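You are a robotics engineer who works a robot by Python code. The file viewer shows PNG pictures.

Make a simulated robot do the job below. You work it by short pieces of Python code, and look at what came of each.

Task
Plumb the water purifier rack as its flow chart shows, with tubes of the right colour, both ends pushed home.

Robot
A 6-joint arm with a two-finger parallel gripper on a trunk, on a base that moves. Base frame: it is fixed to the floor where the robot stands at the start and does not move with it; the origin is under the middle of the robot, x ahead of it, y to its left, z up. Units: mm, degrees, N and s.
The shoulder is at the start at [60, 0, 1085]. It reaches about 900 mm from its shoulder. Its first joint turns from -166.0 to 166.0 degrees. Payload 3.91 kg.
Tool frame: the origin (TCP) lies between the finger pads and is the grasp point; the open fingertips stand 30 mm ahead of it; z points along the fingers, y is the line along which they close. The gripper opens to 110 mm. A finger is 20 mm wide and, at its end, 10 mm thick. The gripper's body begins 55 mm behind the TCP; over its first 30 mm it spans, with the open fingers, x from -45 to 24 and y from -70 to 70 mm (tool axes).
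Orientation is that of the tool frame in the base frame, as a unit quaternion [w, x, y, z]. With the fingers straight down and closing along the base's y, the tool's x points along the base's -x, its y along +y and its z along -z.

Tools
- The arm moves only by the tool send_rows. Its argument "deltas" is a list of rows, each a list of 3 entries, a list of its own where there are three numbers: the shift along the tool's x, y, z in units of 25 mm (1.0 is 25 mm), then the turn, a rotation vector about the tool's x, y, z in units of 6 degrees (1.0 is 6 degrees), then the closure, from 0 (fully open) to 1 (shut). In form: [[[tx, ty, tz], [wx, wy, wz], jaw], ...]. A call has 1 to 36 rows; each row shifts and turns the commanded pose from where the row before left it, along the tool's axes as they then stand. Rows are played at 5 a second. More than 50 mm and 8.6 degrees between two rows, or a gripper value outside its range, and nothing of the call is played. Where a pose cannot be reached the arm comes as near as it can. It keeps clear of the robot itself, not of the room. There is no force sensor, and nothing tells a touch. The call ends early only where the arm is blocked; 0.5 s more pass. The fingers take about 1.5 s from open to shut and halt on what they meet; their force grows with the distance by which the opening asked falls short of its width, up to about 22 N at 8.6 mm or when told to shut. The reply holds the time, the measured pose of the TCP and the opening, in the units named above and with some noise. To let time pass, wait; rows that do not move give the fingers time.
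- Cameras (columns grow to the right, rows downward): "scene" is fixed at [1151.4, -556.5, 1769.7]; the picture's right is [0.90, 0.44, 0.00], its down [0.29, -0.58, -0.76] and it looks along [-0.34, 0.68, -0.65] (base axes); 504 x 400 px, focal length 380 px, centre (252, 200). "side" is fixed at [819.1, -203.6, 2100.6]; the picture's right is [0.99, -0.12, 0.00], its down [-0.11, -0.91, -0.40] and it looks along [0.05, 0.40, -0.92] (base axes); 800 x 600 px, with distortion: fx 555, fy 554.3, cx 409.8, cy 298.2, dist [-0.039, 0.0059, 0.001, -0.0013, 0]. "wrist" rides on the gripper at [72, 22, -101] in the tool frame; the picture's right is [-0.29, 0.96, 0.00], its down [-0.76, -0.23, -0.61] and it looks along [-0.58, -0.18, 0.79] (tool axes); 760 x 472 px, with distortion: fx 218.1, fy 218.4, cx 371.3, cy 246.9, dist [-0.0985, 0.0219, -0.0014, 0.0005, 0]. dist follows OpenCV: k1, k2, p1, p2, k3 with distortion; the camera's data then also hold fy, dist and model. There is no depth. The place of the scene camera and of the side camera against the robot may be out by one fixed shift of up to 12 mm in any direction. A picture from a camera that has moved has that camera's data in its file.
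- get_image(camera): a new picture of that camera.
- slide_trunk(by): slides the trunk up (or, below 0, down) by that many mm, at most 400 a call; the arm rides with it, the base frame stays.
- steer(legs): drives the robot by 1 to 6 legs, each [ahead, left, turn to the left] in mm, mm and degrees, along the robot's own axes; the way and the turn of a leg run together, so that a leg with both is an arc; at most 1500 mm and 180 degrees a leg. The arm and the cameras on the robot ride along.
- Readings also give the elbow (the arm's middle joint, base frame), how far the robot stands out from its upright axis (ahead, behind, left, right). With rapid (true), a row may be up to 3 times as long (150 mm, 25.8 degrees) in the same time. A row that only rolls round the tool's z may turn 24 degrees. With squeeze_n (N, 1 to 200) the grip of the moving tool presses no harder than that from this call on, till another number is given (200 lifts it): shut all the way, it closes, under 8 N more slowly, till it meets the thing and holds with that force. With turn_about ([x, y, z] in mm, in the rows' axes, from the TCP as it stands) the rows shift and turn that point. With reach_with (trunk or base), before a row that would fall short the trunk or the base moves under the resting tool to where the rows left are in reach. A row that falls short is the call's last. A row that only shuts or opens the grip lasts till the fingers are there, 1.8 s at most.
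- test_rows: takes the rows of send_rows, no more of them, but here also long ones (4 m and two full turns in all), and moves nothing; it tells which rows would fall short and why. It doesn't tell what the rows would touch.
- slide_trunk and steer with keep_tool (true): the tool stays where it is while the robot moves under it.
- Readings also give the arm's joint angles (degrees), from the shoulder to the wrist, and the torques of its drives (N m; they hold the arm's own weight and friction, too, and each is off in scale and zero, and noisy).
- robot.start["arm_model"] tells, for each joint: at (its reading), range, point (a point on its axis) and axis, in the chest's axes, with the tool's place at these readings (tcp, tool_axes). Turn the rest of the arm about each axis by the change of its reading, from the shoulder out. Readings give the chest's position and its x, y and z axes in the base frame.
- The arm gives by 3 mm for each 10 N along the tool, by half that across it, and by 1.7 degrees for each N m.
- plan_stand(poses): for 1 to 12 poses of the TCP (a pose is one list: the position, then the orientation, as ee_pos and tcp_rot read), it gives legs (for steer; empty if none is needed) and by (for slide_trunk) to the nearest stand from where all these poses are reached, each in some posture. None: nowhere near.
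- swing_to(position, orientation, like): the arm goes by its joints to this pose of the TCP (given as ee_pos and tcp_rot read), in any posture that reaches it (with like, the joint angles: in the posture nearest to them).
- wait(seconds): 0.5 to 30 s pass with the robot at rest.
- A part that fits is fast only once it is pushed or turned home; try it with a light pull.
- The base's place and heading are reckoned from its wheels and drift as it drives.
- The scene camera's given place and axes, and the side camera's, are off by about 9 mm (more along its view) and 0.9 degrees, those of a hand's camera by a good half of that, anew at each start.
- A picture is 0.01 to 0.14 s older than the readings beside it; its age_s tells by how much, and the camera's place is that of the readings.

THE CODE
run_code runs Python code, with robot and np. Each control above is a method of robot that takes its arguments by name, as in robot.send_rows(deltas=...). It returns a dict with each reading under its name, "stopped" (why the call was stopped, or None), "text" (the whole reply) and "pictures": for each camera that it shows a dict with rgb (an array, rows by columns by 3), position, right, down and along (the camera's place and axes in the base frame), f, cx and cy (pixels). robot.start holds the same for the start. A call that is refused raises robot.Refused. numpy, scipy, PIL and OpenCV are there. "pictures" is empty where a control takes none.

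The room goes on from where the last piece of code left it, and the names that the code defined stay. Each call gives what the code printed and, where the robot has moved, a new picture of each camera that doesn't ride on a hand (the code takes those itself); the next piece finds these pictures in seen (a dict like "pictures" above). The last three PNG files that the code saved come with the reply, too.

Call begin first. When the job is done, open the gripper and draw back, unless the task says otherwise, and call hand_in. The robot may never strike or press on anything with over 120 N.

Request:
begin()

```text
The code runs in /workdir/runs/start0.
time_s: 0.0
ee_pos: [418.3, -83.9, 1000.2]
tcp_rot: [0.001, 0.0, 1.0, 0.0]
gripper_width: 109.9
joint angles: [13.3, 23.4, 0.0, 103.5, 0.0, 53.1, -13.3]
joint torques: [2.2, -10.84, 0.21, -8.16, 0.01, 0.12, -0.02]
elbow: [174.1, -28.9, 1429.4]
trunk travel left (down, up): [-525.0, 65.0]
robot x, y, heading: [1.9, -0.7, -0.2]
stands out: [470.0, 296.0, 296.0, 296.0]
chest position: [0.2, 1.1, 1084.6]
chest axes: [[1.0, 0.0, -0.0005], [0.0, 1.0, -0.0003], [0.0005, 0.0003, 1.0]]
at 0 s; pictures: scene, side
```

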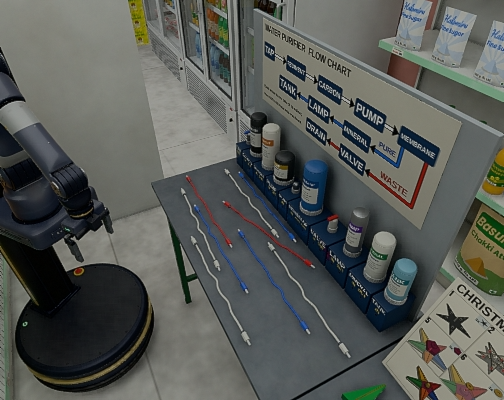

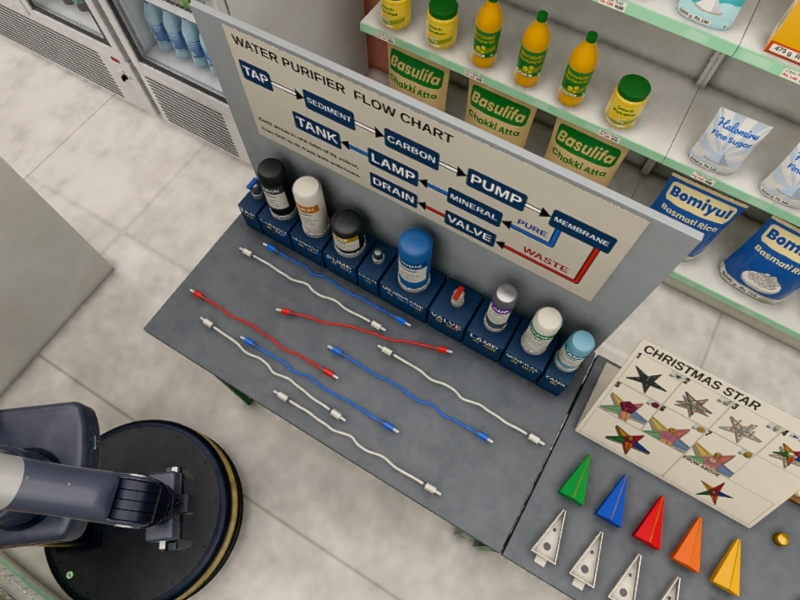

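```python
from PIL import Image
import cv2, json
s=robot.start
for k,v in s.items():
    if k!='pictures': print(k,':',v)
for c,p in s['pictures'].items():
    print(c,{k:(v if k!='rgb' else v.shape) for k,v in p.items()})
im=Image.fromarray(s['pictures']['side']['rgb'])
im.crop((200,0,660,420)).resize((1380,1260),Image.LANCZOS).save('a.png')
im.crop((140,200,600,520)).resize((1380,960),Image.LANCZOS).save('b.png')
r=robot.get_image(camera='wrist')
print({k:(v if k!='rgb' else v.shape) for k,v in r['pictures']['wrist'].items()})
Image.fromarray(r['pictures']['wrist']['rgb']).save('c.png')
```

```text
stopped : None
text : time_s: 0.0
ee_pos: [418.3, -83.9, 1000.2]
tcp_rot: [0.001, 0.0, 1.0, 0.0]
gripper_width: 109.9
joint angles: [13.3, 23.4, 0.0, 103.5, 0.0, 53.1, -13.3]
joint torques: [2.2, -10.84, 0.21, -8.16, 0.01, 0.12, -0.02]
elbow: [174.1, -28.9, 1429.4]
trunk travel left (down, up): [-525.0, 65.0]
robot x, y, heading: [1.9, -0.7, -0.2]
stands out: [470.0, 296.0, 296.0, 296.0]
chest position: [0.2, 1.1, 1084.6]
chest axes: [[1.0, 0.0, -0.0005], [0.0, 1.0, -0.0003], [0.0005, 0.0003, 1.0]]
time_s : 0.0
ee_pos : [418.3, -83.9, 1000.2]
tcp_rot : [0.001, 0.0, 1.0, 0.0]
gripper_width : 109.9
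joint angles : [13.3, 23.4, 0.0, 103.5, 0.0, 53.1, -13.3]
joint torques : [2.2, -10.84, 0.21, -8.16, 0.01, 0.12, -0.02]
elbow : [174.1, -28.9, 1429.4]
trunk travel left (down, up) : [-525.0, 65.0]
robot x, y, heading : [1.9, -0.7, -0.2]
stands out : [470.0, 296.0, 296.0, 296.0]
chest position : [0.2, 1.1, 1084.6]
chest axes : [[1.0, 0.0, -0.0005], [0.0, 1.0, -0.0003], [0.0005, 0.0003, 1.0]]
arm_model : {'at': [13.33, 23.41, 0.0, 103.53, -0.01, 53.06, -13.34], 'range': [[-164.0, 164.0], [-84.0, 118.0], [0.0, 0.0], [2.0, 152.0], [-164.0, 164.0], [-115.0, 115.0], [-172.0, 172.0]], 'point': [[59.5, -0.3, -165.4], [59.5, -0.3, 0.2], [101.6, -10.3, 100.4], [173.2, -27.4, 346.2], [239.4, -43.0, 257.6], [417.1, -85.1, 120.4], [417.1, -85.1, 50.4]], 'axis': [[0.0005, 0.0003, -1.0], [0.2306, 0.973, 0.0004], [0.0, 0.0, 0.0], [0.2306, 0.973, 0.0004], [0.778, -0.1841, -0.6007], [0.2306, 0.9731, 0.0003], [0.0004, 0.0002, -1.0]], 'slides': [False, False, False, False, False, False, False], 'tcp': [417.2, -85.1, -84.6], 'tool_axes': [[-1.0, -0.0001, -0.0004], [-0.0001, 1.0, 0.0002], [0.0004, 0.0002, -1.0]]}
scene {'position': array([1151.4, -556.5, 1769.7]), 'right': array([0.8961, 0.4438, 0.    ]), 'down': array([ 0.2869, -0.5793, -0.763 ]), 'along': array([-0.3386,  0.6837, -0.6464]), 'f': 380.5, 'cx': 252.0, 'cy': 200.0, 'age_s': 0.079, 'rgb': (400, 504, 3)}
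wrist {'position': array([ 347.1,  -61.6, 1099.9]), 'right': array([ 0.2901,  0.957 , -0.0014]), 'down': array([ 0.7605, -0.2297,  0.6075]), 'along': array([ 0.581 , -0.1773, -0.7943]), 'f': 218.1, 'cx': 371.3, 'cy': 246.9, 'fy': 218.4, 'dist': array([-0.0985,  0.0219, -0.0014,  0.0005,  0.    ]), 'model': 'radial', 'age_s': 0.098, 'rgb': (472, 760, 3)}
side {'position': array([ 819.1, -203.6, 2100.6]), 'right': array([ 0.9929, -0.1192,  0.    ]), 'down': array([-0.1091, -0.9086, -0.4031]), 'along': array([ 0.048 ,  0.4002, -0.9151]), 'f': 555.0, 'cx': 409.8, 'cy': 298.2, 'fy': 554.3, 'dist': array([-0.039 ,  0.0059,  0.001 , -0.0013,  0.    ]), 'model': 'radial', 'age_s': 0.076, 'rgb': (600, 800, 3)}
{'position': array([ 347.1,  -61.6, 1099.9]), 'right': array([ 0.2901,  0.957 , -0.0014]), 'down': array([ 0.7605, -0.2297,  0.6075]), 'along': array([ 0.581 , -0.1773, -0.7943]), 'f': 218.1, 'cx': 371.3, 'cy': 246.9, 'fy': 218.4, 'dist': array([-0.0985,  0.0219, -0.0014,  0.0005,  0.    ]), 'model': 'radial', 'age_s': 0.098, 'rgb': (472, 760, 3)}
at 0 s; pictures: a.png, b.png, c.png
```

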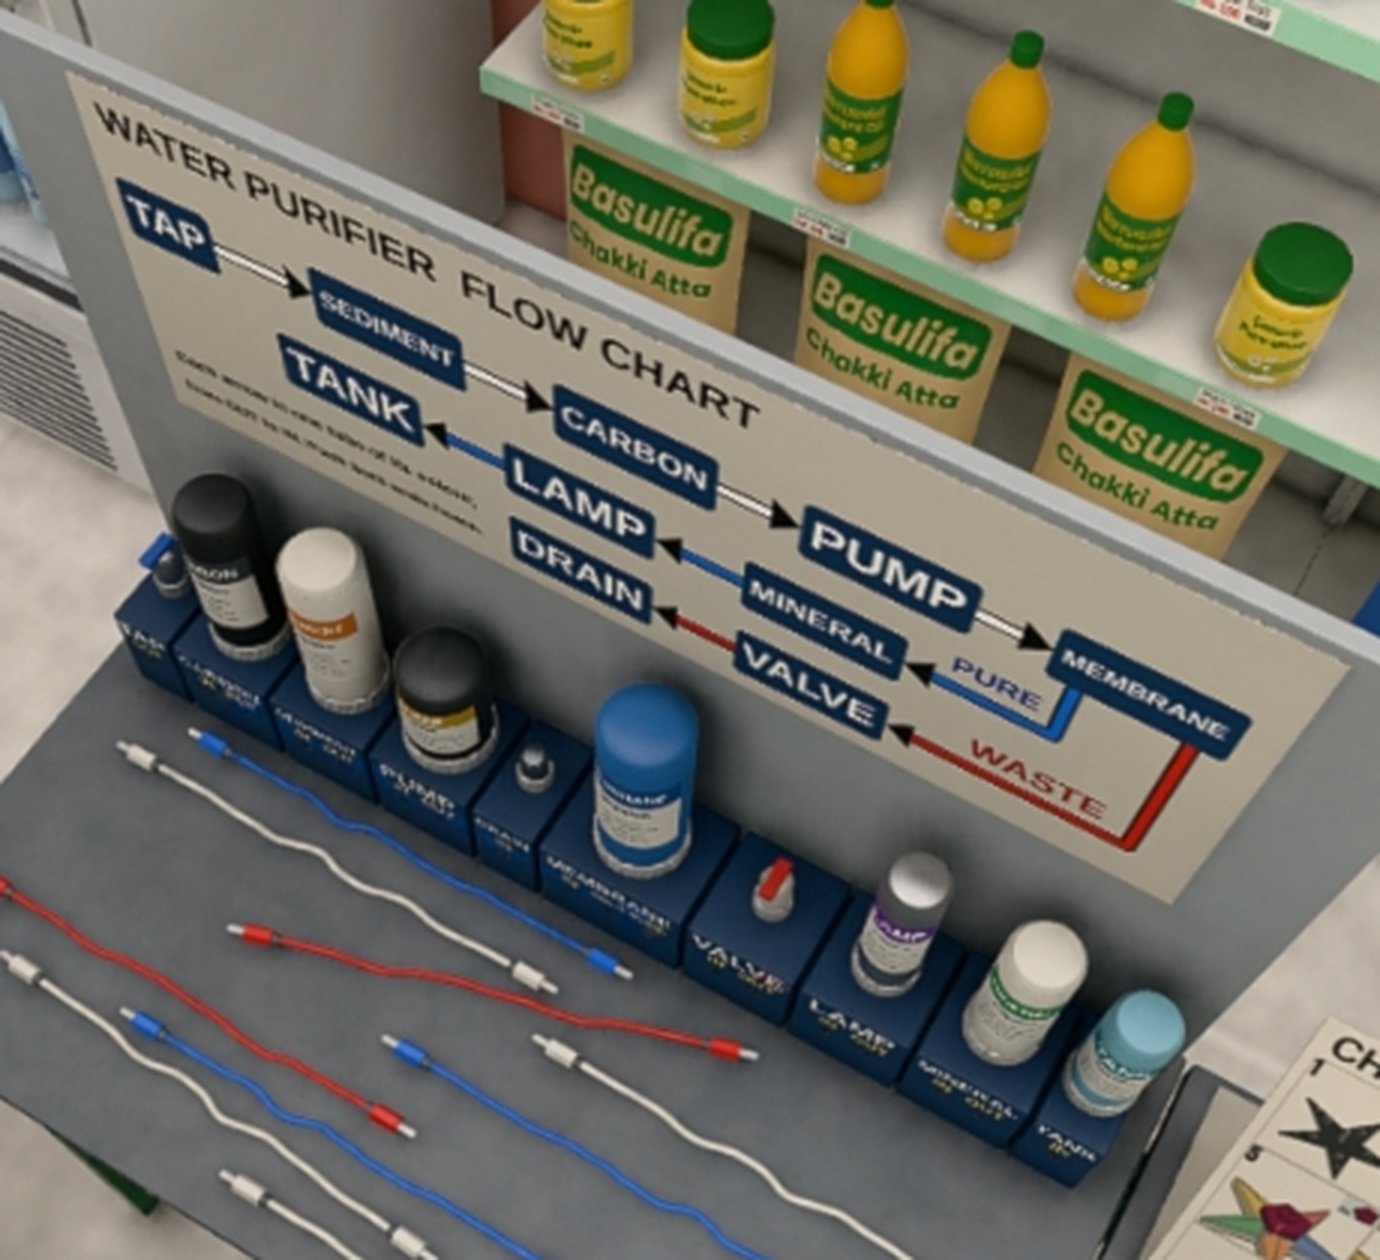

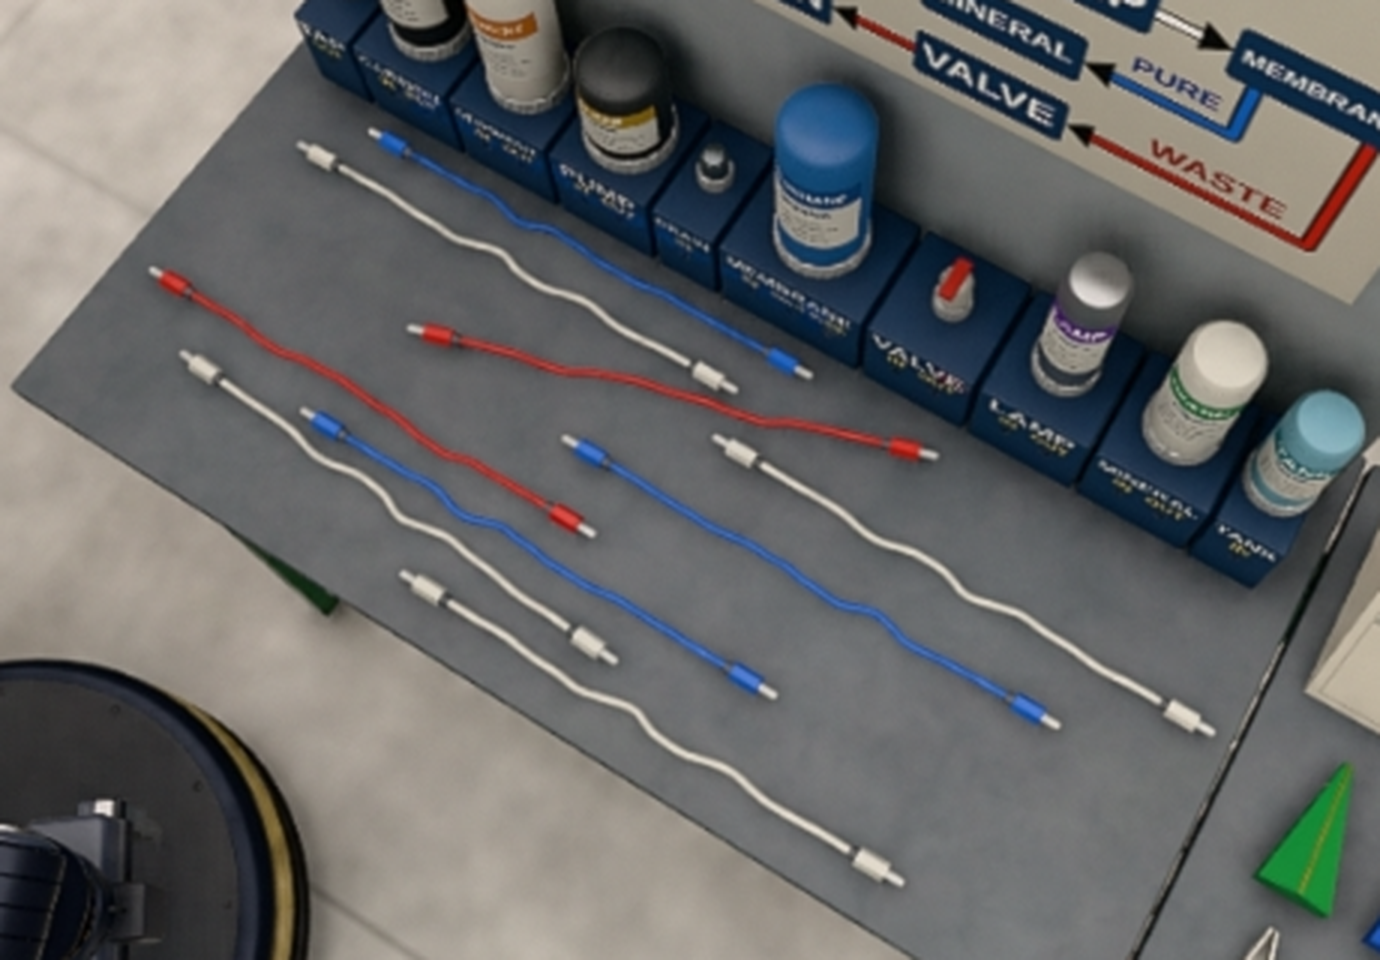

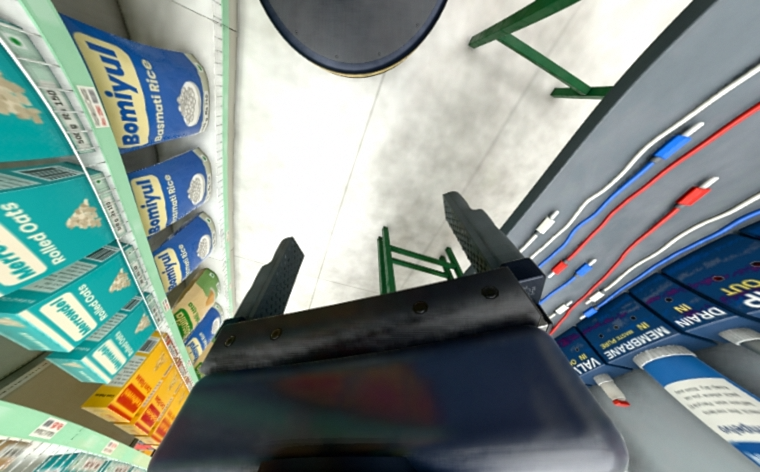

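```python
from scipy.spatial.transform import Rotation as Rot
np.set_printoptions(precision=1,suppress=True,linewidth=160)
def Kd(p):
    K=np.array([[p['f'],0,p['cx']],[0,p.get('fy',p['f']),p['cy']],[0,0,1.]])
    return K,np.array(p.get('dist',np.zeros(5)),float)
def Rc(p):
    R=np.array([p['right'],p['down'],p['along']],float).T
    u,_,vt=np.linalg.svd(R); return u@vt
def ray(p,uv):
    K,d=Kd(p)
    n=cv2.undistortPointsIter(np.array([[uv]],float),K,d,None,None,(3,100,1e-9))[0,0]
    v=Rc(p)@np.array([n[0],n[1],1.]); return np.array(p['position'],float),v/np.linalg.norm(v)
def proj(p,X):
    K,d=Kd(p); X=np.atleast_2d(np.array(X,float))
    Xc=(X-p['position'])@Rc(p)
    return cv2.projectPoints(Xc,np.zeros(3),np.zeros(3),K,d)[0][:,0]
def tri(obs):
    A=np.zeros((3,3));b=np.zeros(3);rs=[ray(p,uv) for p,uv in obs]
    for o,v in rs:
        M=np.eye(3)-np.outer(v,v);A+=M;b+=M@o
    X=np.linalg.solve(A,b)
    return X,[np.linalg.norm(np.cross(X-o,v)) for o,v in rs]
def onz(p,uv,z):
    o,v=ray(p,uv); return o+v*(z-o[2])/v[2]
S0=s['pictures']
im=Image.fromarray(S0['scene']['rgb'])
im.crop((140,90,440,390)).resize((1200,1200),Image.LANCZOS).save('a.png')
for n,a,b in [('w end',(433,489),(246,338)),('w end2',(535,440),(345,350)),('red',(442,350),(308,263)),('red l',(198,294),(189,179)),('corner',(144,329),(151,183)),('blue',(484,437),(304,325))]:
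    print(n,*tri([(S0['side'],a),(S0['scene'],b)]))
```

```text
w end [892.1 -98.7 846.8] [np.float64(13.693261439807147), np.float64(13.693261439807046)]
w end2 [1131.8  -25.7  861.6] [np.float64(15.865971939622119), np.float64(15.865971939622515)]
red [954.  205.4 858.3] [np.float64(12.148662440343529), np.float64(12.148662440343537)]
red l [365.6 431.8 833.7] [np.float64(9.446326930812635), np.float64(9.44632693081279)]
corner [227.  359.7 816. ] [np.float64(8.531613899033031), np.float64(8.531613899033047)]
blue [1017.7   -6.5  865.3] [np.float64(13.424387205373526), np.float64(13.424387205373572)]
at 0 s; pictures: a.png
```

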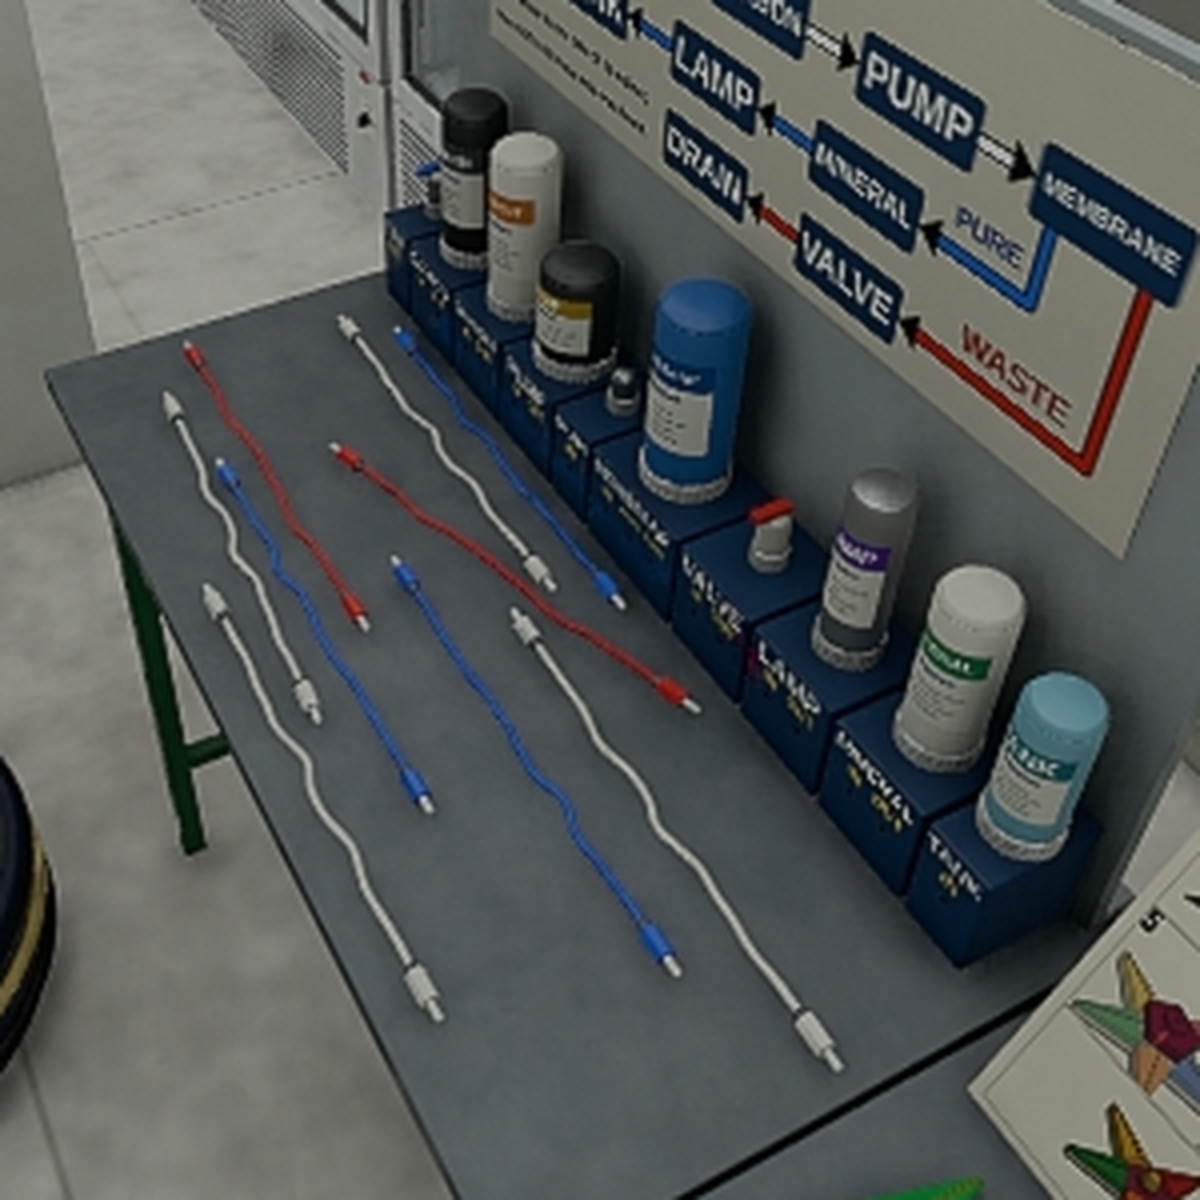

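```python
import time
P=S0['side']
for z in (800,840):
    print('z',z)
    for n,uv in [('corner L',(144,329)),('front R',(503,553)),('back R',(592,357)),('rack L',(247,228)),('rack R',(557,395))]:
        print(n,onz(P,uv,z))
# tube ends from b.png
T={'b1':((372,132),(812,375)),'w1':((298,146),(737,390)),'r1':((408,328),(938,455)),'r2':((150,270),(594,534)),'w2':((181,353),(617,661)),'b2':((301,411),(776,695)),'w3':((401,574),(904,883)),'b3':((563,438),(1060,725)),'w4':((713,437),(1215,733))}
for k,(a,b) in T.items():
    A=onz(P,(140+a[0]/3-.33,200+a[1]/3-.33),845);B=onz(P,(140+b[0]/3-.33,200+b[1]/3-.33),845)
    print(k,A,B,np.linalg.norm(A-B).round())
print('floor')
for uv in [(0,558),(75,600),(113,268),(0,395),(0,158),(243,520),(150,421)]:
    print(uv,onz(P,uv,0))
for uv in [(8,260),(12,400),(160,205),(112,220)]:
    print(uv,onz(S0['scene'],uv,0))
for uv in [(235,0),(235,150),(237,300),(470,42),(552,95),(385,228),(447,250)]:
    print(uv,onz(S0['wrist'],uv,0))
```

```text
z 800
corner L [213.1 361.  800. ]
front R [1015.  -252.1  800. ]
back R [1313.5  154.9  800. ]
rack L [472.5 625.7 800. ]
rack R [1206.3   72.4  800. ]
z 840
corner L [231.8 343.7 840. ]
front R [1009.  -250.6  840. ]
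back R [1298.3  143.9  840. ]
rack L [483.2 600.2 840. ]
rack R [1194.4   63.9  840. ]
b1 [527.6 544.3 845. ] [877.9 275.8 845. ] 441.0
w1 [463.9 538.2 845. ] [816.5 270.1 845. ] 443.0
r1 [554.7 356.  845. ] [968.8 196.5 845. ] 444.0
r2 [341.3 434.6 845. ] [694.3 164.7 845. ] 444.0
w2 [369.7 356.  845. ] [704.8  64.3 845. ] 444.0
b2 [467.6 293.8 845. ] [820.7  24.8 845. ] 444.0
w3 [544.6 150.5 845. ] [ 896.9 -119.1  845. ] 444.0
b3 [675.1 246.1 845. ] [1027.5  -22.6  845. ] 443.0
w4 [793.6 232.7 845. ] [1140.9  -42.6  845. ] 443.0
floor
(0, 558) [-611.3 -100.3    0. ]
(75, 600) [-331.  -261.3    0. ]
(113, 268) [-314.2 1007.6    0. ]
(0, 395) [-709.   496.1    0. ]
(0, 158) [-921.2 1675.8    0. ]
(243, 520) [241.3 -67.1   0. ]
(150, 421) [-110.3  326.6    0. ]
(8, 260) [-852.1  153.9    0. ]
(12, 400) [-120.9 -388.7    0. ]
(160, 205) [-335.4  976.9    0. ]
(112, 220) [-532.5  706.5    0. ]
(235, 0) [ -63.8 -455.1    0. ]
(235, 150) [ 380.8 -778.6    0. ]
(237, 300) [ 1359.8 -1529.4     0. ]
(470, 42) [303.9 351.2   0. ]
(552, 95) [578. 699.   0.]
(385, 228) [1039.7 -187.9    0. ]
(447, 250) [1318.1  155.8    0. ]
at 0 s; pictures: none, as the robot has not moved
```

```python
A0=np.radians(-37.3)
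U=np.array([np.cos(A0),np.sin(A0),0]);V=np.array([-np.sin(A0),np.cos(A0),0]);Z=np.array([0,0,1.])
W=np.array([U,V,Z]).T   # work frame -> base
def q2R(q): return Rot.from_quat([q[1],q[2],q[3],q[0]]).as_matrix()
def R2q(R):
    q=Rot.from_matrix(R).as_quat(); return [q[3],q[0],q[1],q[2]]
def pose(r): return W.T@np.array(r['ee_pos']), W.T@q2R(r['tcp_rot'])
r=robot.steer(legs=[[0,0,52.7]])
print(r['text'])
r=robot.steer(legs=[[70,-300,0]])
print(r['text']); print(pose(r))
```

```text
time_s: 2.7
ee_pos: [314.3, 287.7, 999.9]
tcp_rot: [0.0, -0.453, 0.891, -0.001]
gripper_width: 109.9
joint angles: [13.3, 23.4, 0.0, 103.5, -0.1, 53.1, -13.3]
joint torques: [2.47, -10.97, 0.15, -8.11, 0.09, 0.09, -0.05]
elbow: [121.7, 127.4, 1429.4]
trunk travel left (down, up): [-525.0, 65.0]
robot x, y, heading: [0.6, 3.3, 54.0]
stands out: [470.0, 296.0, 296.0, 296.0]
chest position: [-0.2, 1.4, 1084.6]
chest axes: [[0.5899, 0.8075, -0.0005], [-0.8075, 0.5899, -0.0003], [0.0, 0.0006, 1.0]]
time_s: 4.9
ee_pos: [598.7, 165.4, 999.3]
tcp_rot: [0.0, -0.453, 0.892, 0.0]
gripper_width: 109.9
joint angles: [13.3, 23.4, 0.0, 103.5, 0.0, 53.1, -13.3]
joint torques: [2.05, -11.21, 0.18, -7.74, -0.14, -0.01, 0.02]
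elbow: [410.8, 1.3, 1430.2]
trunk travel left (down, up): [-525.0, 65.0]
robot x, y, heading: [284.5, -120.9, 53.5]
stands out: [470.0, 296.0, 296.0, 296.0]
chest position: [284.9, -120.8, 1084.9]
chest axes: [[0.5905, 0.807, -0.0004], [-0.807, 0.5905, -0.0005], [-0.0002, 0.0006, 1.0]]
(array([376. , 494.4, 999.3]), array([[ 0., -1.,  0.],
       [-1., -0.,  0.],
       [ 0.,  0., -1.]]))
at 5 s; pictures: scene, side
```

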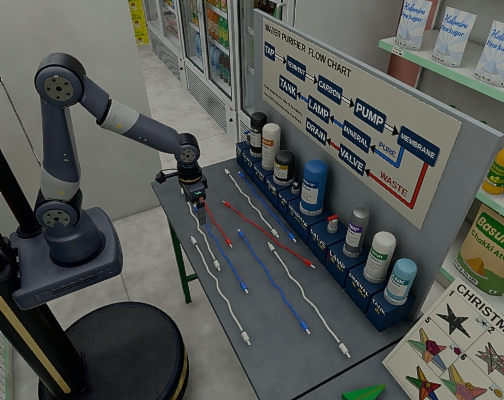

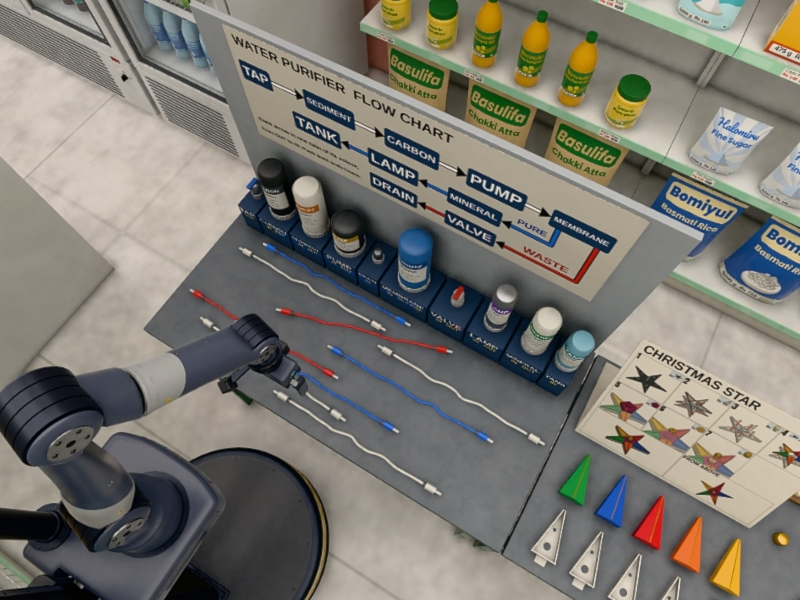

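```python
def ori(phi=0,t=0):
    a=np.radians(phi);t=np.radians(t)
    d=np.array([-np.sin(a),np.cos(a),0])
    z=-np.cos(t)*Z+np.sin(t)*d; x=-np.cos(t)*d-np.sin(t)*Z
    return np.array([x,np.cross(z,x),z]).T
class St: pass
C=St(); C.p,C.R=pose(r); C.jaw=0.0; C.last=r
def mkrows(p0,R0,p1,R1,jaw,step=25,rstep=7.5):
    rv=Rot.from_matrix(R0.T@R1).as_rotvec()
    n=int(max(1,np.ceil(np.linalg.norm(p1-p0)/step),np.ceil(np.degrees(np.linalg.norm(rv))/rstep)))
    rows=[];R=R0
    for i in range(n):
        rows.append([list(map(float,R.T@(p1-p0)/n/25)),list(map(float,np.degrees(rv)/n/6)),float(jaw)])
        R=R@Rot.from_rotvec(rv/n).as_matrix()
    return rows
def go(p=None,R=None,step=25,rstep=7.5,verbose=False,**kw):
    p=C.p.copy() if p is None else np.array(p,float); R=C.R if R is None else R
    rows=mkrows(C.p,C.R,p,R,C.jaw,step,rstep)
    for i in range(0,len(rows),36):
        r=robot.send_rows(deltas=rows[i:i+36],**kw); C.last=r
        if r['stopped']:
            print('STOPPED',r['text']); C.p,C.R=pose(r); raise RuntimeError('stopped')
    C.p,C.R=p,R
    if verbose: rep()
    return r
def rep(r=None):
    r=r or C.last; p,R=pose(r)
    print('t',r['time_s'],'pos',p,'err',p-C.p,'rot err',np.degrees(Rot.from_matrix(R@C.R.T).as_rotvec()).round(2),'w',r['gripper_width'],'q',r['joint angles'])
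def wcam(p):
    q=dict(p)
    for k in ('position','right','down','along'): q[k]=W.T@np.array(p[k])
    return q
SH=[]
def snap(cam='wrist'):
    r=robot.get_image(camera=cam); q=wcam(r['pictures'][cam]); q['tp'],q['tR']=pose(r); q['w']=r['gripper_width']; q['cp'],q['cR']=C.p.copy(),C.R.copy(); q['cam']=cam
    C.last=r; SH.append(q); return q
def save(q,name,box=None,k=2):
    im=Image.fromarray(q['rgb'])
    if box: im=im.crop(box)
    im.resize((int(im.width*k),int(im.height*k)),Image.BICUBIC).save(name)
go([300,560,1000],ori(0,30),verbose=True)
print(C.last['text']); print(C.last['pictures'].keys())
q=snap(); save(q,'a.png')
go(verbose=True);go(verbose=True);go(verbose=True)
```

```text
t 6.8 pos [ 300.8  561.3 1001.1] err [0.8 1.3 1.1] rot err [-0.3  0.1  0.1] w 109.9 q [1.6, 21.2, 0.0, 113.2, 1.6, 15.9, -2.1]
time_s: 6.8
ee_pos: [579.4, 264.2, 1001.1]
tcp_rot: [0.229, -0.43, 0.866, 0.115]
gripper_width: 109.9
joint angles: [1.6, 21.2, 0.0, 113.2, 1.6, 15.9, -2.1]
joint torques: [2.36, -10.33, 0.13, -8.23, 0.11, -0.57, -0.04]
elbow: [381.3, 8.4, 1434.0]
joints allow a turn about the tool's z of: [170.0, -170.0]
trunk travel left (down, up): [-525.0, 65.0]
robot x, y, heading: [284.5, -120.9, 53.5]
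stands out: [510.0, 296.0, 296.0, 296.0]
chest position: [285.0, -120.8, 1084.9]
chest axes: [[0.5905, 0.807, -0.0004], [-0.807, 0.5905, -0.0004], [-0.0001, 0.0006, 1.0]]
dict_keys([])
Traceback (most recent call last):
  File "code5", line 44, in <module>
    q=snap(); save(q,'a.png')
  File "code5", line 36, in snap
    r=robot.get_image(camera=cam); q=wcam(r['pictures'][cam]); q['tp'],q['tR']=pose(r); q['w']=r['gripper_width']; q['cp'],q['cR']=C.p.copy(),C.R.copy(); q['cam']=cam
                                                                               ~~~~^^^
  File "code4", line 8, in pose
    def pose(r): return W.T@np.array(r['ee_pos']), W.T@q2R(r['tcp_rot'])
                                     ~^^^^^^^^^^
KeyError: 'ee_pos'
at 7 s; pictures: scene, side
```

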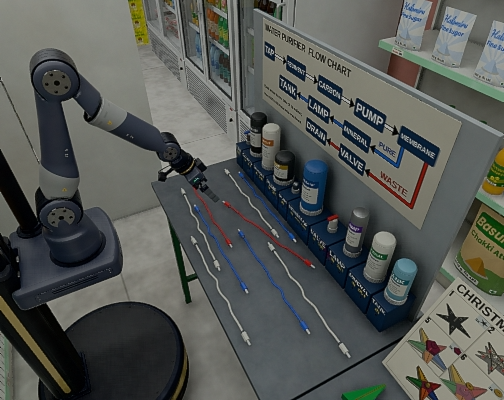

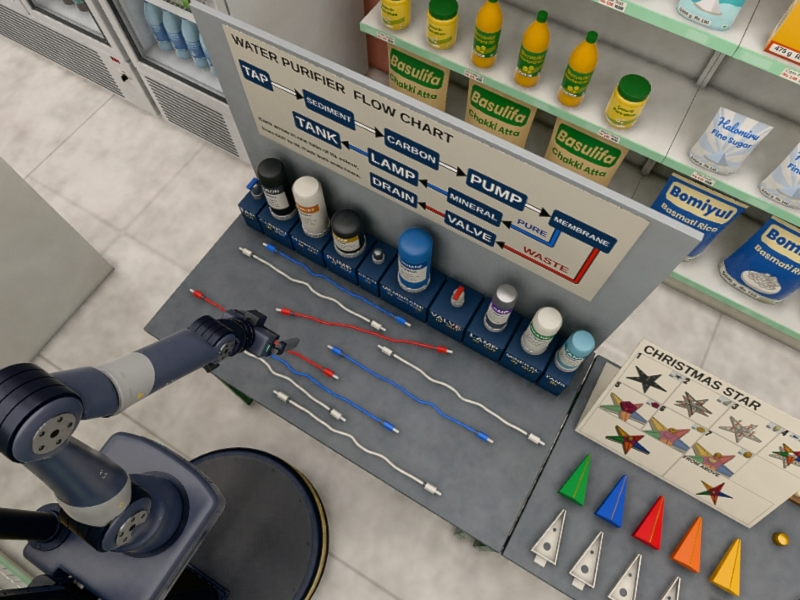

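```python
def snap(cam='wrist'):
    r=robot.get_image(camera=cam); q=wcam(r['pictures'][cam]); q['tp'],q['tR']=pose(C.last); q['w']=C.last['gripper_width']; q['cp'],q['cR']=C.p.copy(),C.R.copy(); q['cam']=cam
    SH.append(q); q['id']=len(SH)-1; return q
r=robot.get_image(camera='wrist');print(r['text'],r.keys())
np.set_printoptions(precision=2,suppress=True,linewidth=160)
for i in range(5):
    go(verbose=True)
    q=snap(); print(q['tR'].T@(q['position']-q['tp']), (q['tR'].T@Rc(q)).T.round(4).tolist())
save(q,'a.png')
```

```text
taken dict_keys(['stopped', 'text', 'taken', 'pictures'])
t 7.1 pos [ 300.87  561.33 1001.1 ] err [0.87 1.33 1.1 ] rot err [-0.31  0.13  0.15] w 109.9 q [1.7, 21.2, 0.0, 113.1, 1.6, 15.9, -2.1]
[  71.68   22.42 -100.67] [[-0.2908, 0.9568, 0.0016], [-0.7597, -0.2299, -0.6082], [-0.5816, -0.1781, 0.7938]]
t 7.4 pos [ 300.81  561.41 1001.1 ] err [0.81 1.41 1.1 ] rot err [-0.31  0.13  0.15] w 109.9 q [1.7, 21.2, 0.0, 113.1, 1.6, 15.9, -2.1]
[  71.8    22.36 -100.62] [[-0.2909, 0.9568, 0.0015], [-0.7598, -0.23, -0.6081], [-0.5815, -0.1781, 0.7939]]
t 7.7 pos [ 300.87  561.33 1001.  ] err [0.87 1.33 1.  ] rot err [-0.31  0.13  0.15] w 109.9 q [1.6, 21.2, 0.0, 113.1, 1.6, 15.9, -2.1]
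[  71.74   22.5  -100.7 ] [[-0.2909, 0.9568, 0.0016], [-0.7599, -0.23, -0.608], [-0.5814, -0.178, 0.7939]]
t 8.0 pos [ 300.87  561.33 1001.  ] err [0.87 1.33 1.  ] rot err [-0.31  0.13  0.15] w 109.9 q [1.6, 21.2, 0.0, 113.1, 1.6, 15.9, -2.1]
[  71.68   22.42 -100.67] [[-0.2909, 0.9567, 0.0016], [-0.7599, -0.23, -0.608], [-0.5813, -0.1781, 0.7939]]
t 8.3 pos [ 300.87  561.33 1001.  ] err [0.87 1.33 1.  ] rot err [-0.31  0.13  0.15] w 109.9 q [1.6, 21.2, 0.0, 113.1, 1.6, 15.9, -2.1]
[  71.74   22.5  -100.7 ] [[-0.2909, 0.9568, 0.0016], [-0.7599, -0.23, -0.608], [-0.5814, -0.1781, 0.7939]]
at 8 s; pictures: scene, side, a.png
```

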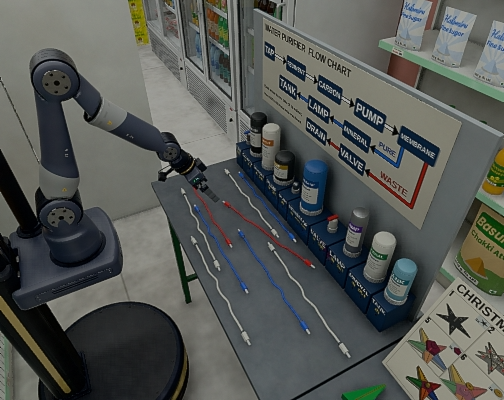

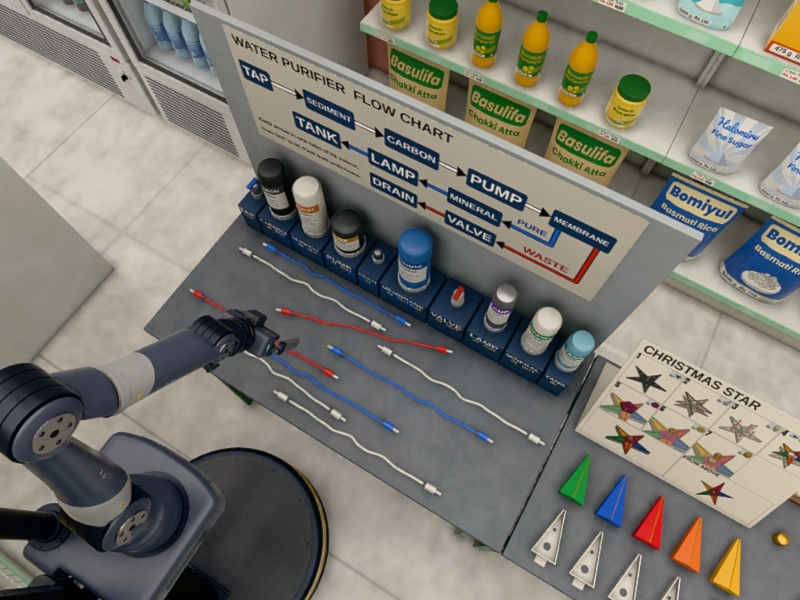

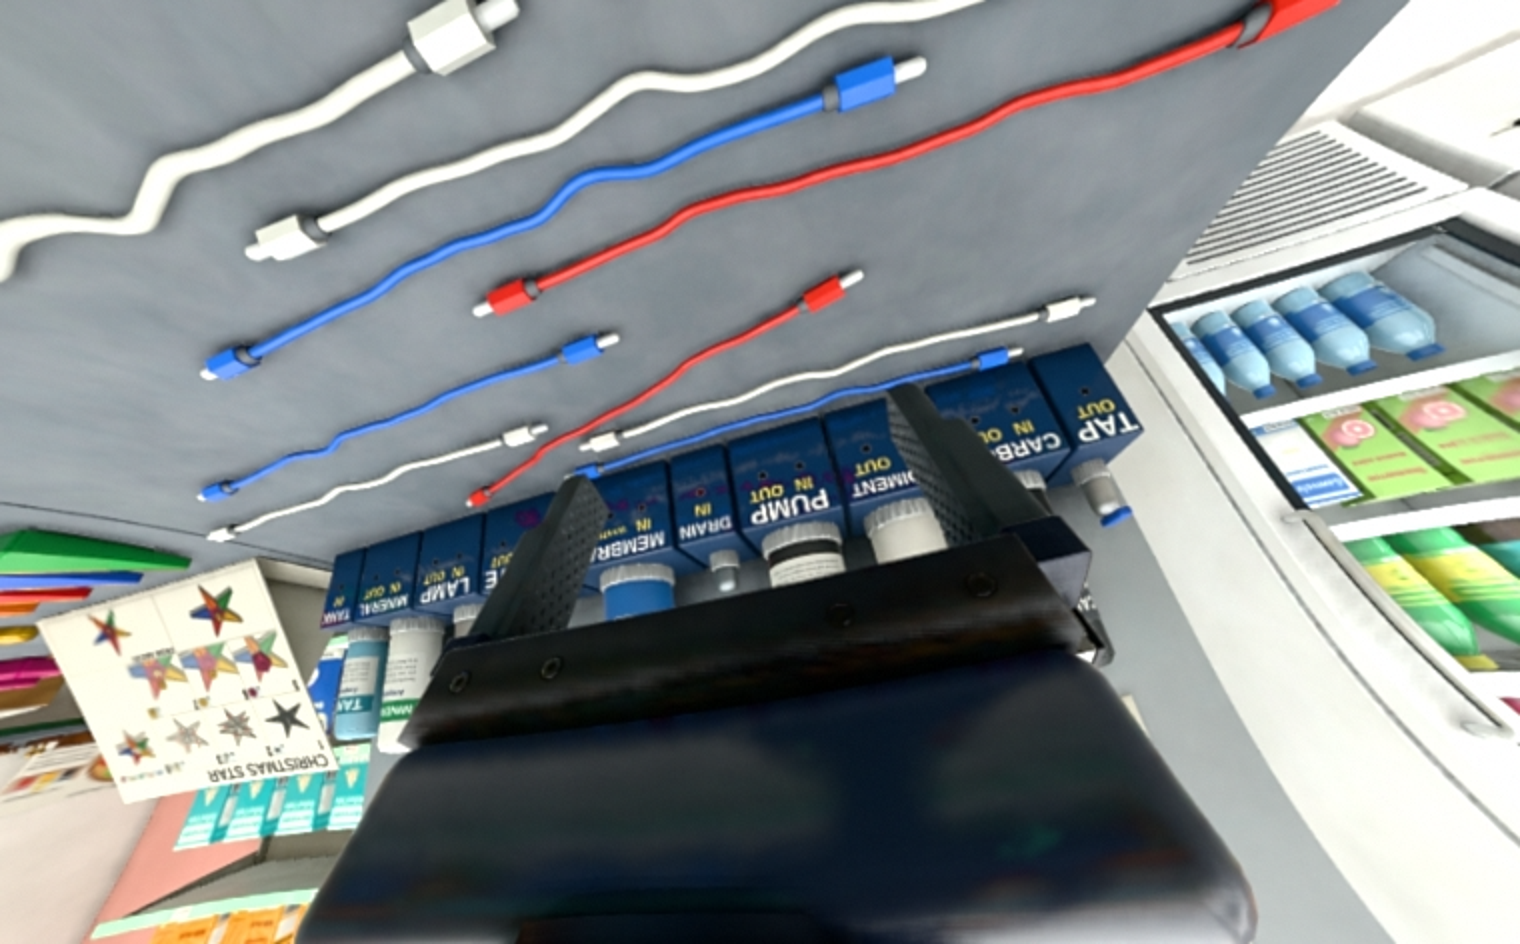

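```python
CAL=[]
for p,R in [([300,640,960],ori(0,30)),([180,640,960],ori(0,35)),([420,640,960],ori(0,35)),([300,620,960],ori(30,20)),([300,620,960],ori(-30,20)),([300,600,960],ori(0,0))]:
    go(p,R); go(verbose=True); CAL.append(snap())
def save(q,name,box=None,k=2,flip=True):
    im=Image.fromarray(q['rgb'])
    if box: im=im.crop(box)
    im=im.resize((int(im.width*k),int(im.height*k)),Image.BICUBIC)
    if flip: im=im.rotate(180)
    im.save(name)
save(CAL[0],'a.png',flip=False);save(CAL[1],'b.png',flip=False);save(CAL[2],'c.png',flip=False)
```

```text
t 9.9 pos [299.96 640.59 960.3 ] err [-0.04  0.59  0.3 ] rot err [-0.31  0.13  0.15] w 109.9 q [1.5, 35.5, 0.0, 99.9, 1.3, 14.8, -1.7]
t 11.6 pos [181.87 641.14 959.5 ] err [ 1.87  1.14 -0.5 ] rot err [-0.03 -0.23  0.14] w 109.9 q [-15.8, 37.0, 0.0, 99.7, -45.5, 13.5, 58.5]
t 14.4 pos [421.59 639.84 960.2 ] err [ 1.59 -0.16  0.2 ] rot err [-0.17 -0.04  0.2 ] w 109.9 q [18.7, 37.2, 0.0, 99.3, 45.7, 14.0, -59.6]
t 16.2 pos [302.13 620.25 958.7 ] err [ 2.13  0.25 -1.3 ] rot err [-0.41 -0.14  0.16] w 109.9 q [6.3, 36.4, 0.0, 94.6, 20.1, 34.4, -50.5]
t 18.5 pos [301.47 621.12 959.7 ] err [ 1.47  1.12 -0.3 ] rot err [ 0.04 -0.1   0.14] w 109.9 q [-3.3, 36.2, 0.0, 95.0, -20.5, 33.8, 50.0]
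t 20.4 pos [301.86 600.3  960.8 ] err [1.86 0.3  0.8 ] rot err [-0.05 -0.1   0.02] w 109.9 q [1.4, 39.4, 0.0, 86.1, -0.1, 54.6, -0.2]
at 20 s; pictures: scene, side, a.png, b.png, c.png
```

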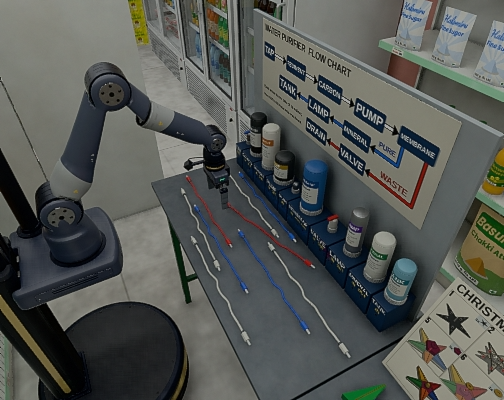

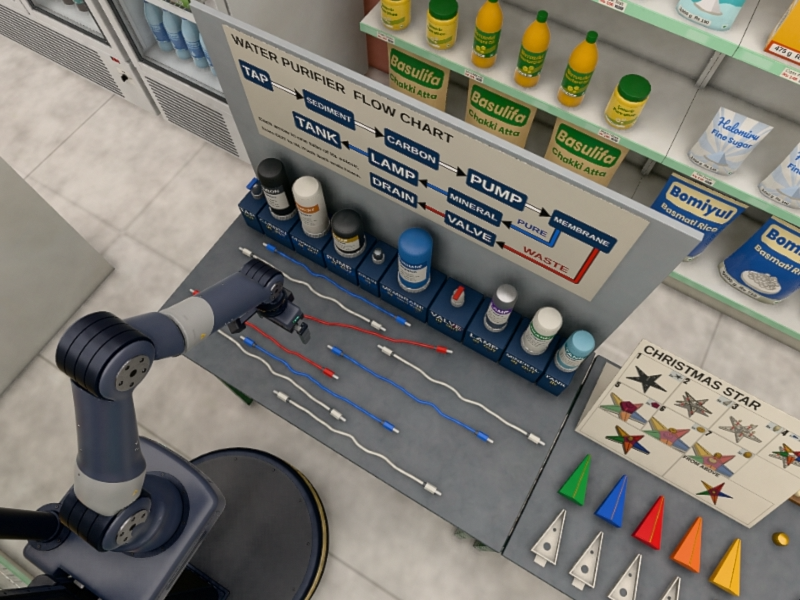

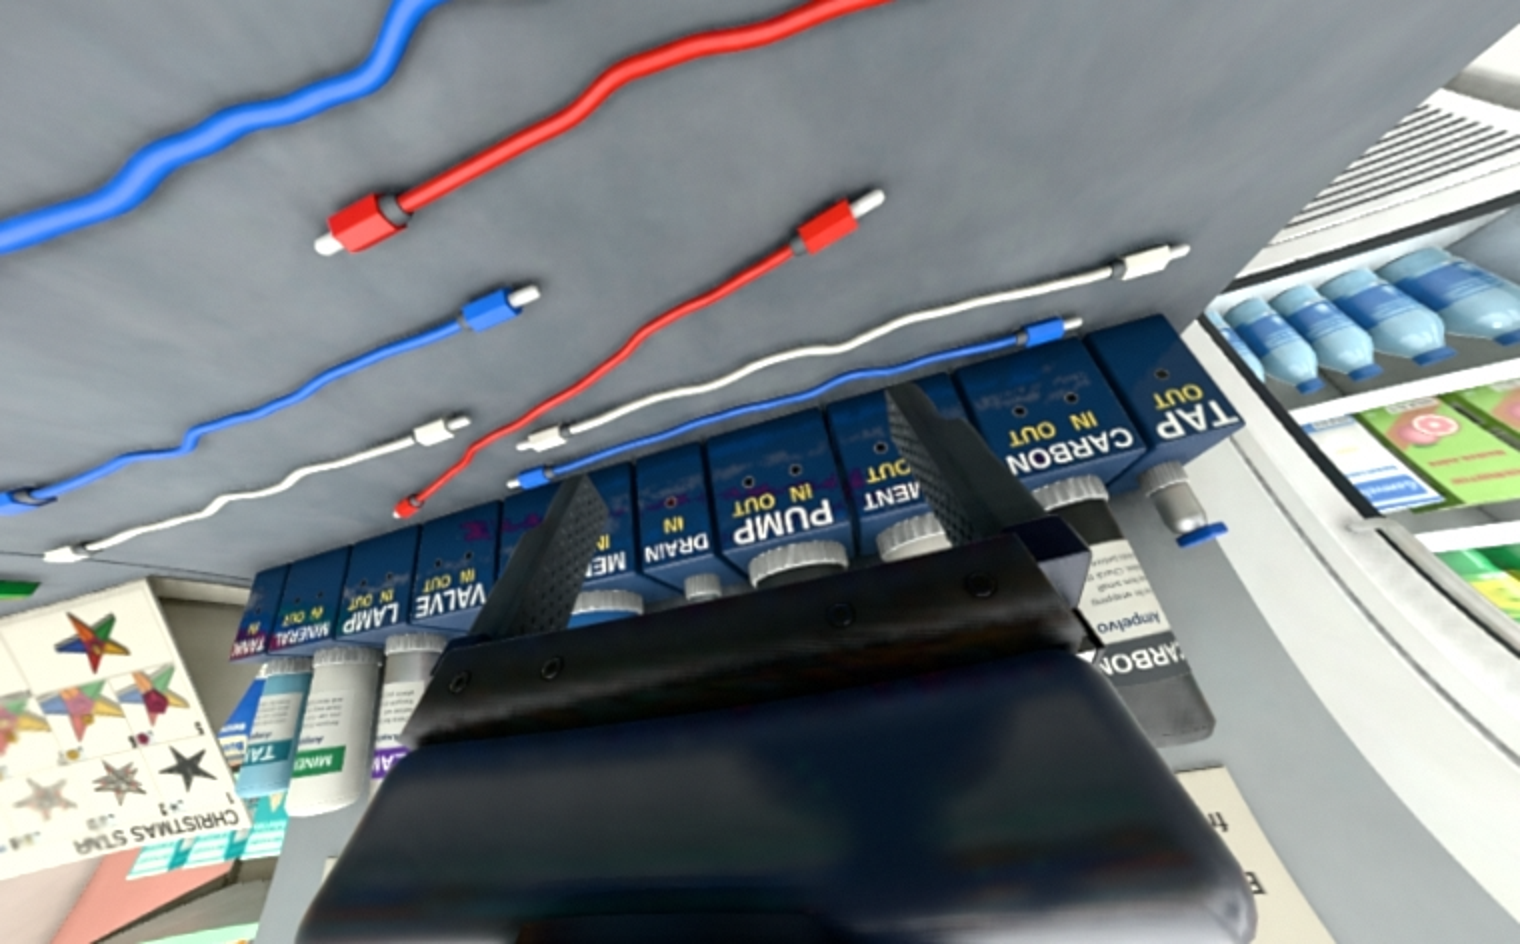

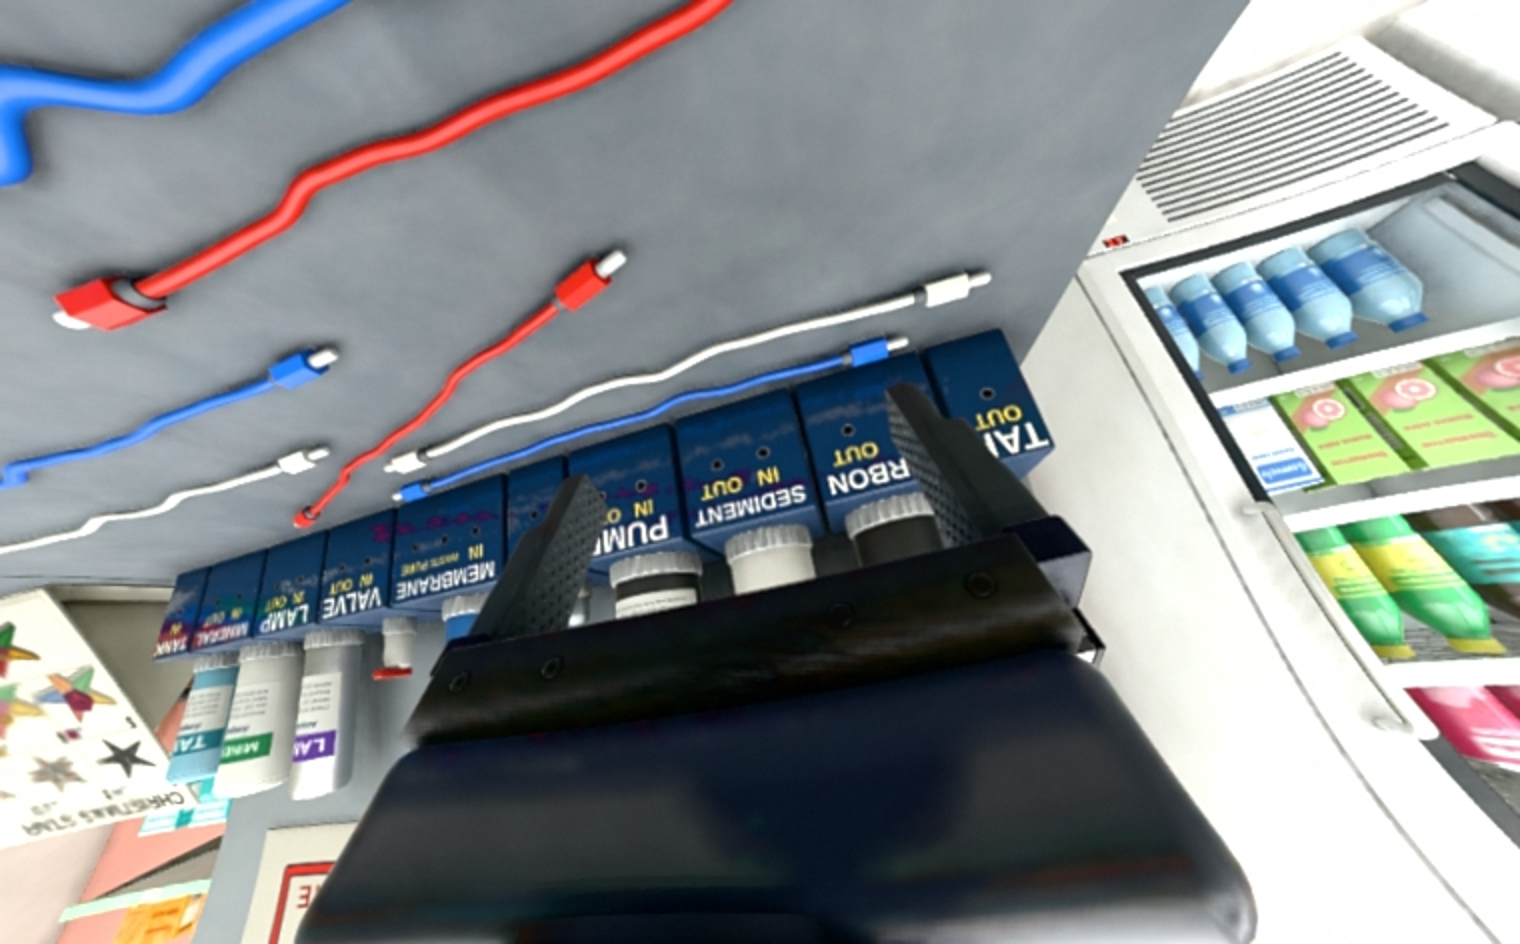

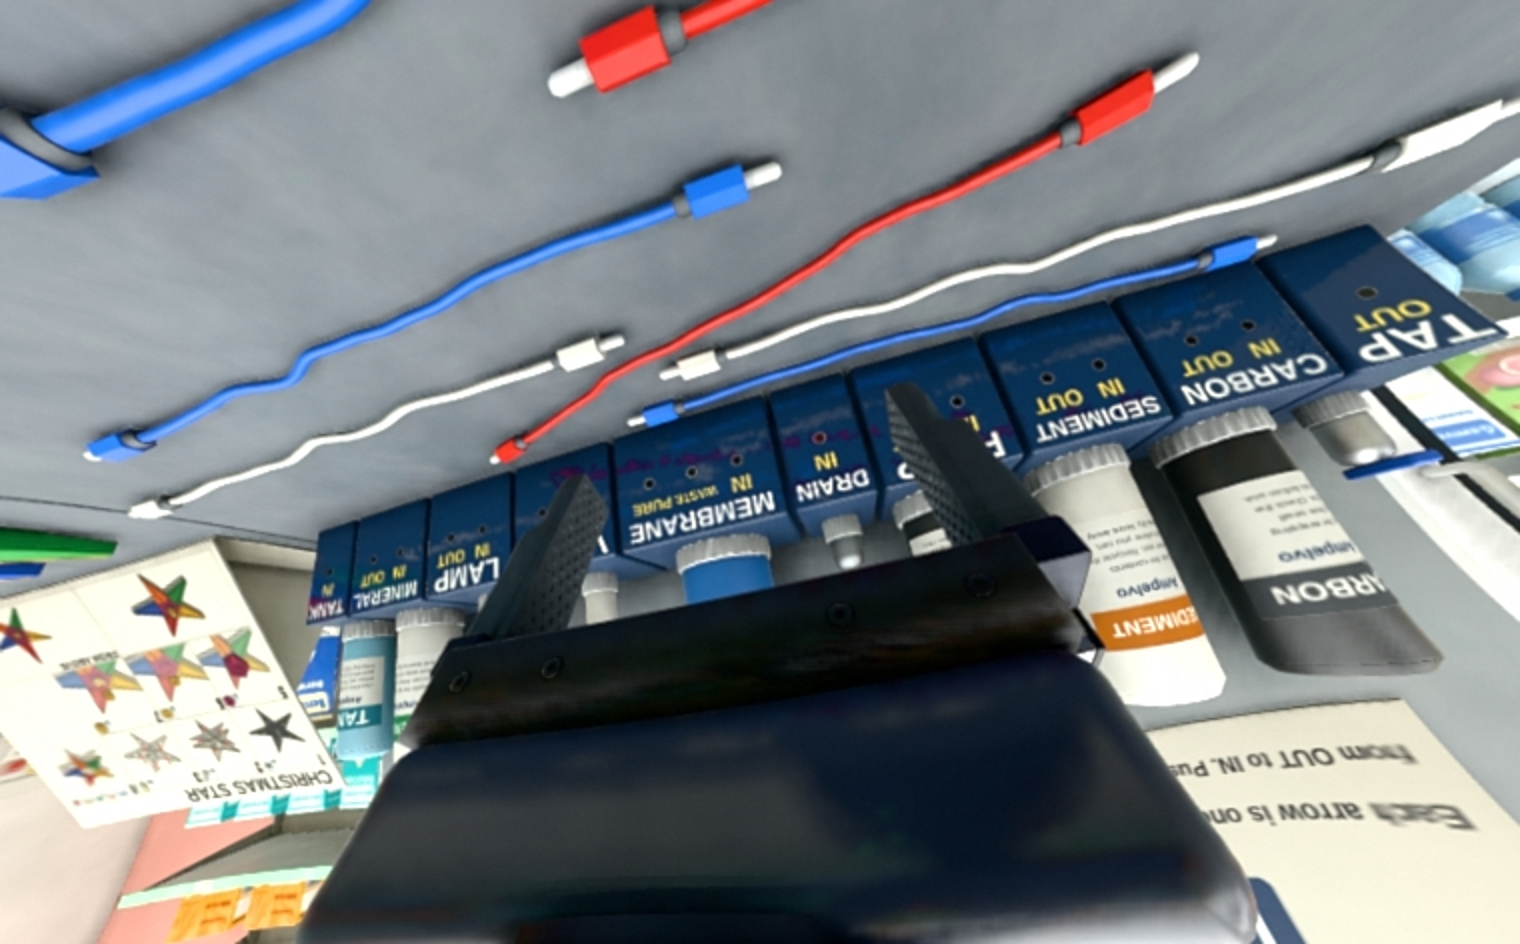

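```python
def h(x,y): return (x/2-.25,y/2-.25)
pts={'TAP':[h(1161,373),h(987,394),h(1366,292)],'CARB out':[h(1019,411),h(847,430),h(1191,340)],'PUMP in':[h(795,469),h(641,485),h(957,401)],
'red tip':[h(883,195),h(624,255),h(1197,57)],'blue tip':[h(538,291),h(337,355),h(780,170)],'w tip':[h(469,422),h(328,453),h(623,341)]}
for k,v in pts.items():
    X,e=tri(list(zip(CAL[:3],v))); print(k,X,np.array(e))
save(CAL[3],'a.png',flip=False);save(CAL[4],'b.png',flip=False);save(CAL[5],'c.png',flip=False)
```

```text
TAP [ 32.62 816.43 869.3 ] [0.93 2.35 1.68]
CARB out [132.02 816.58 870.85] [0.58 1.68 1.5 ]
PUMP in [293.06 817.32 872.71] [0.82 1.65 1.38]
red tip [220.63 660.05 827.76] [0.73 1.05 1.5 ]
blue tip [384.07 647.97 830.61] [0.8  1.3  1.17]
w tip [486.03 711.26 833.74] [1.27 1.46 1.7 ]
at 20 s; pictures: a.png, b.png, c.png
```

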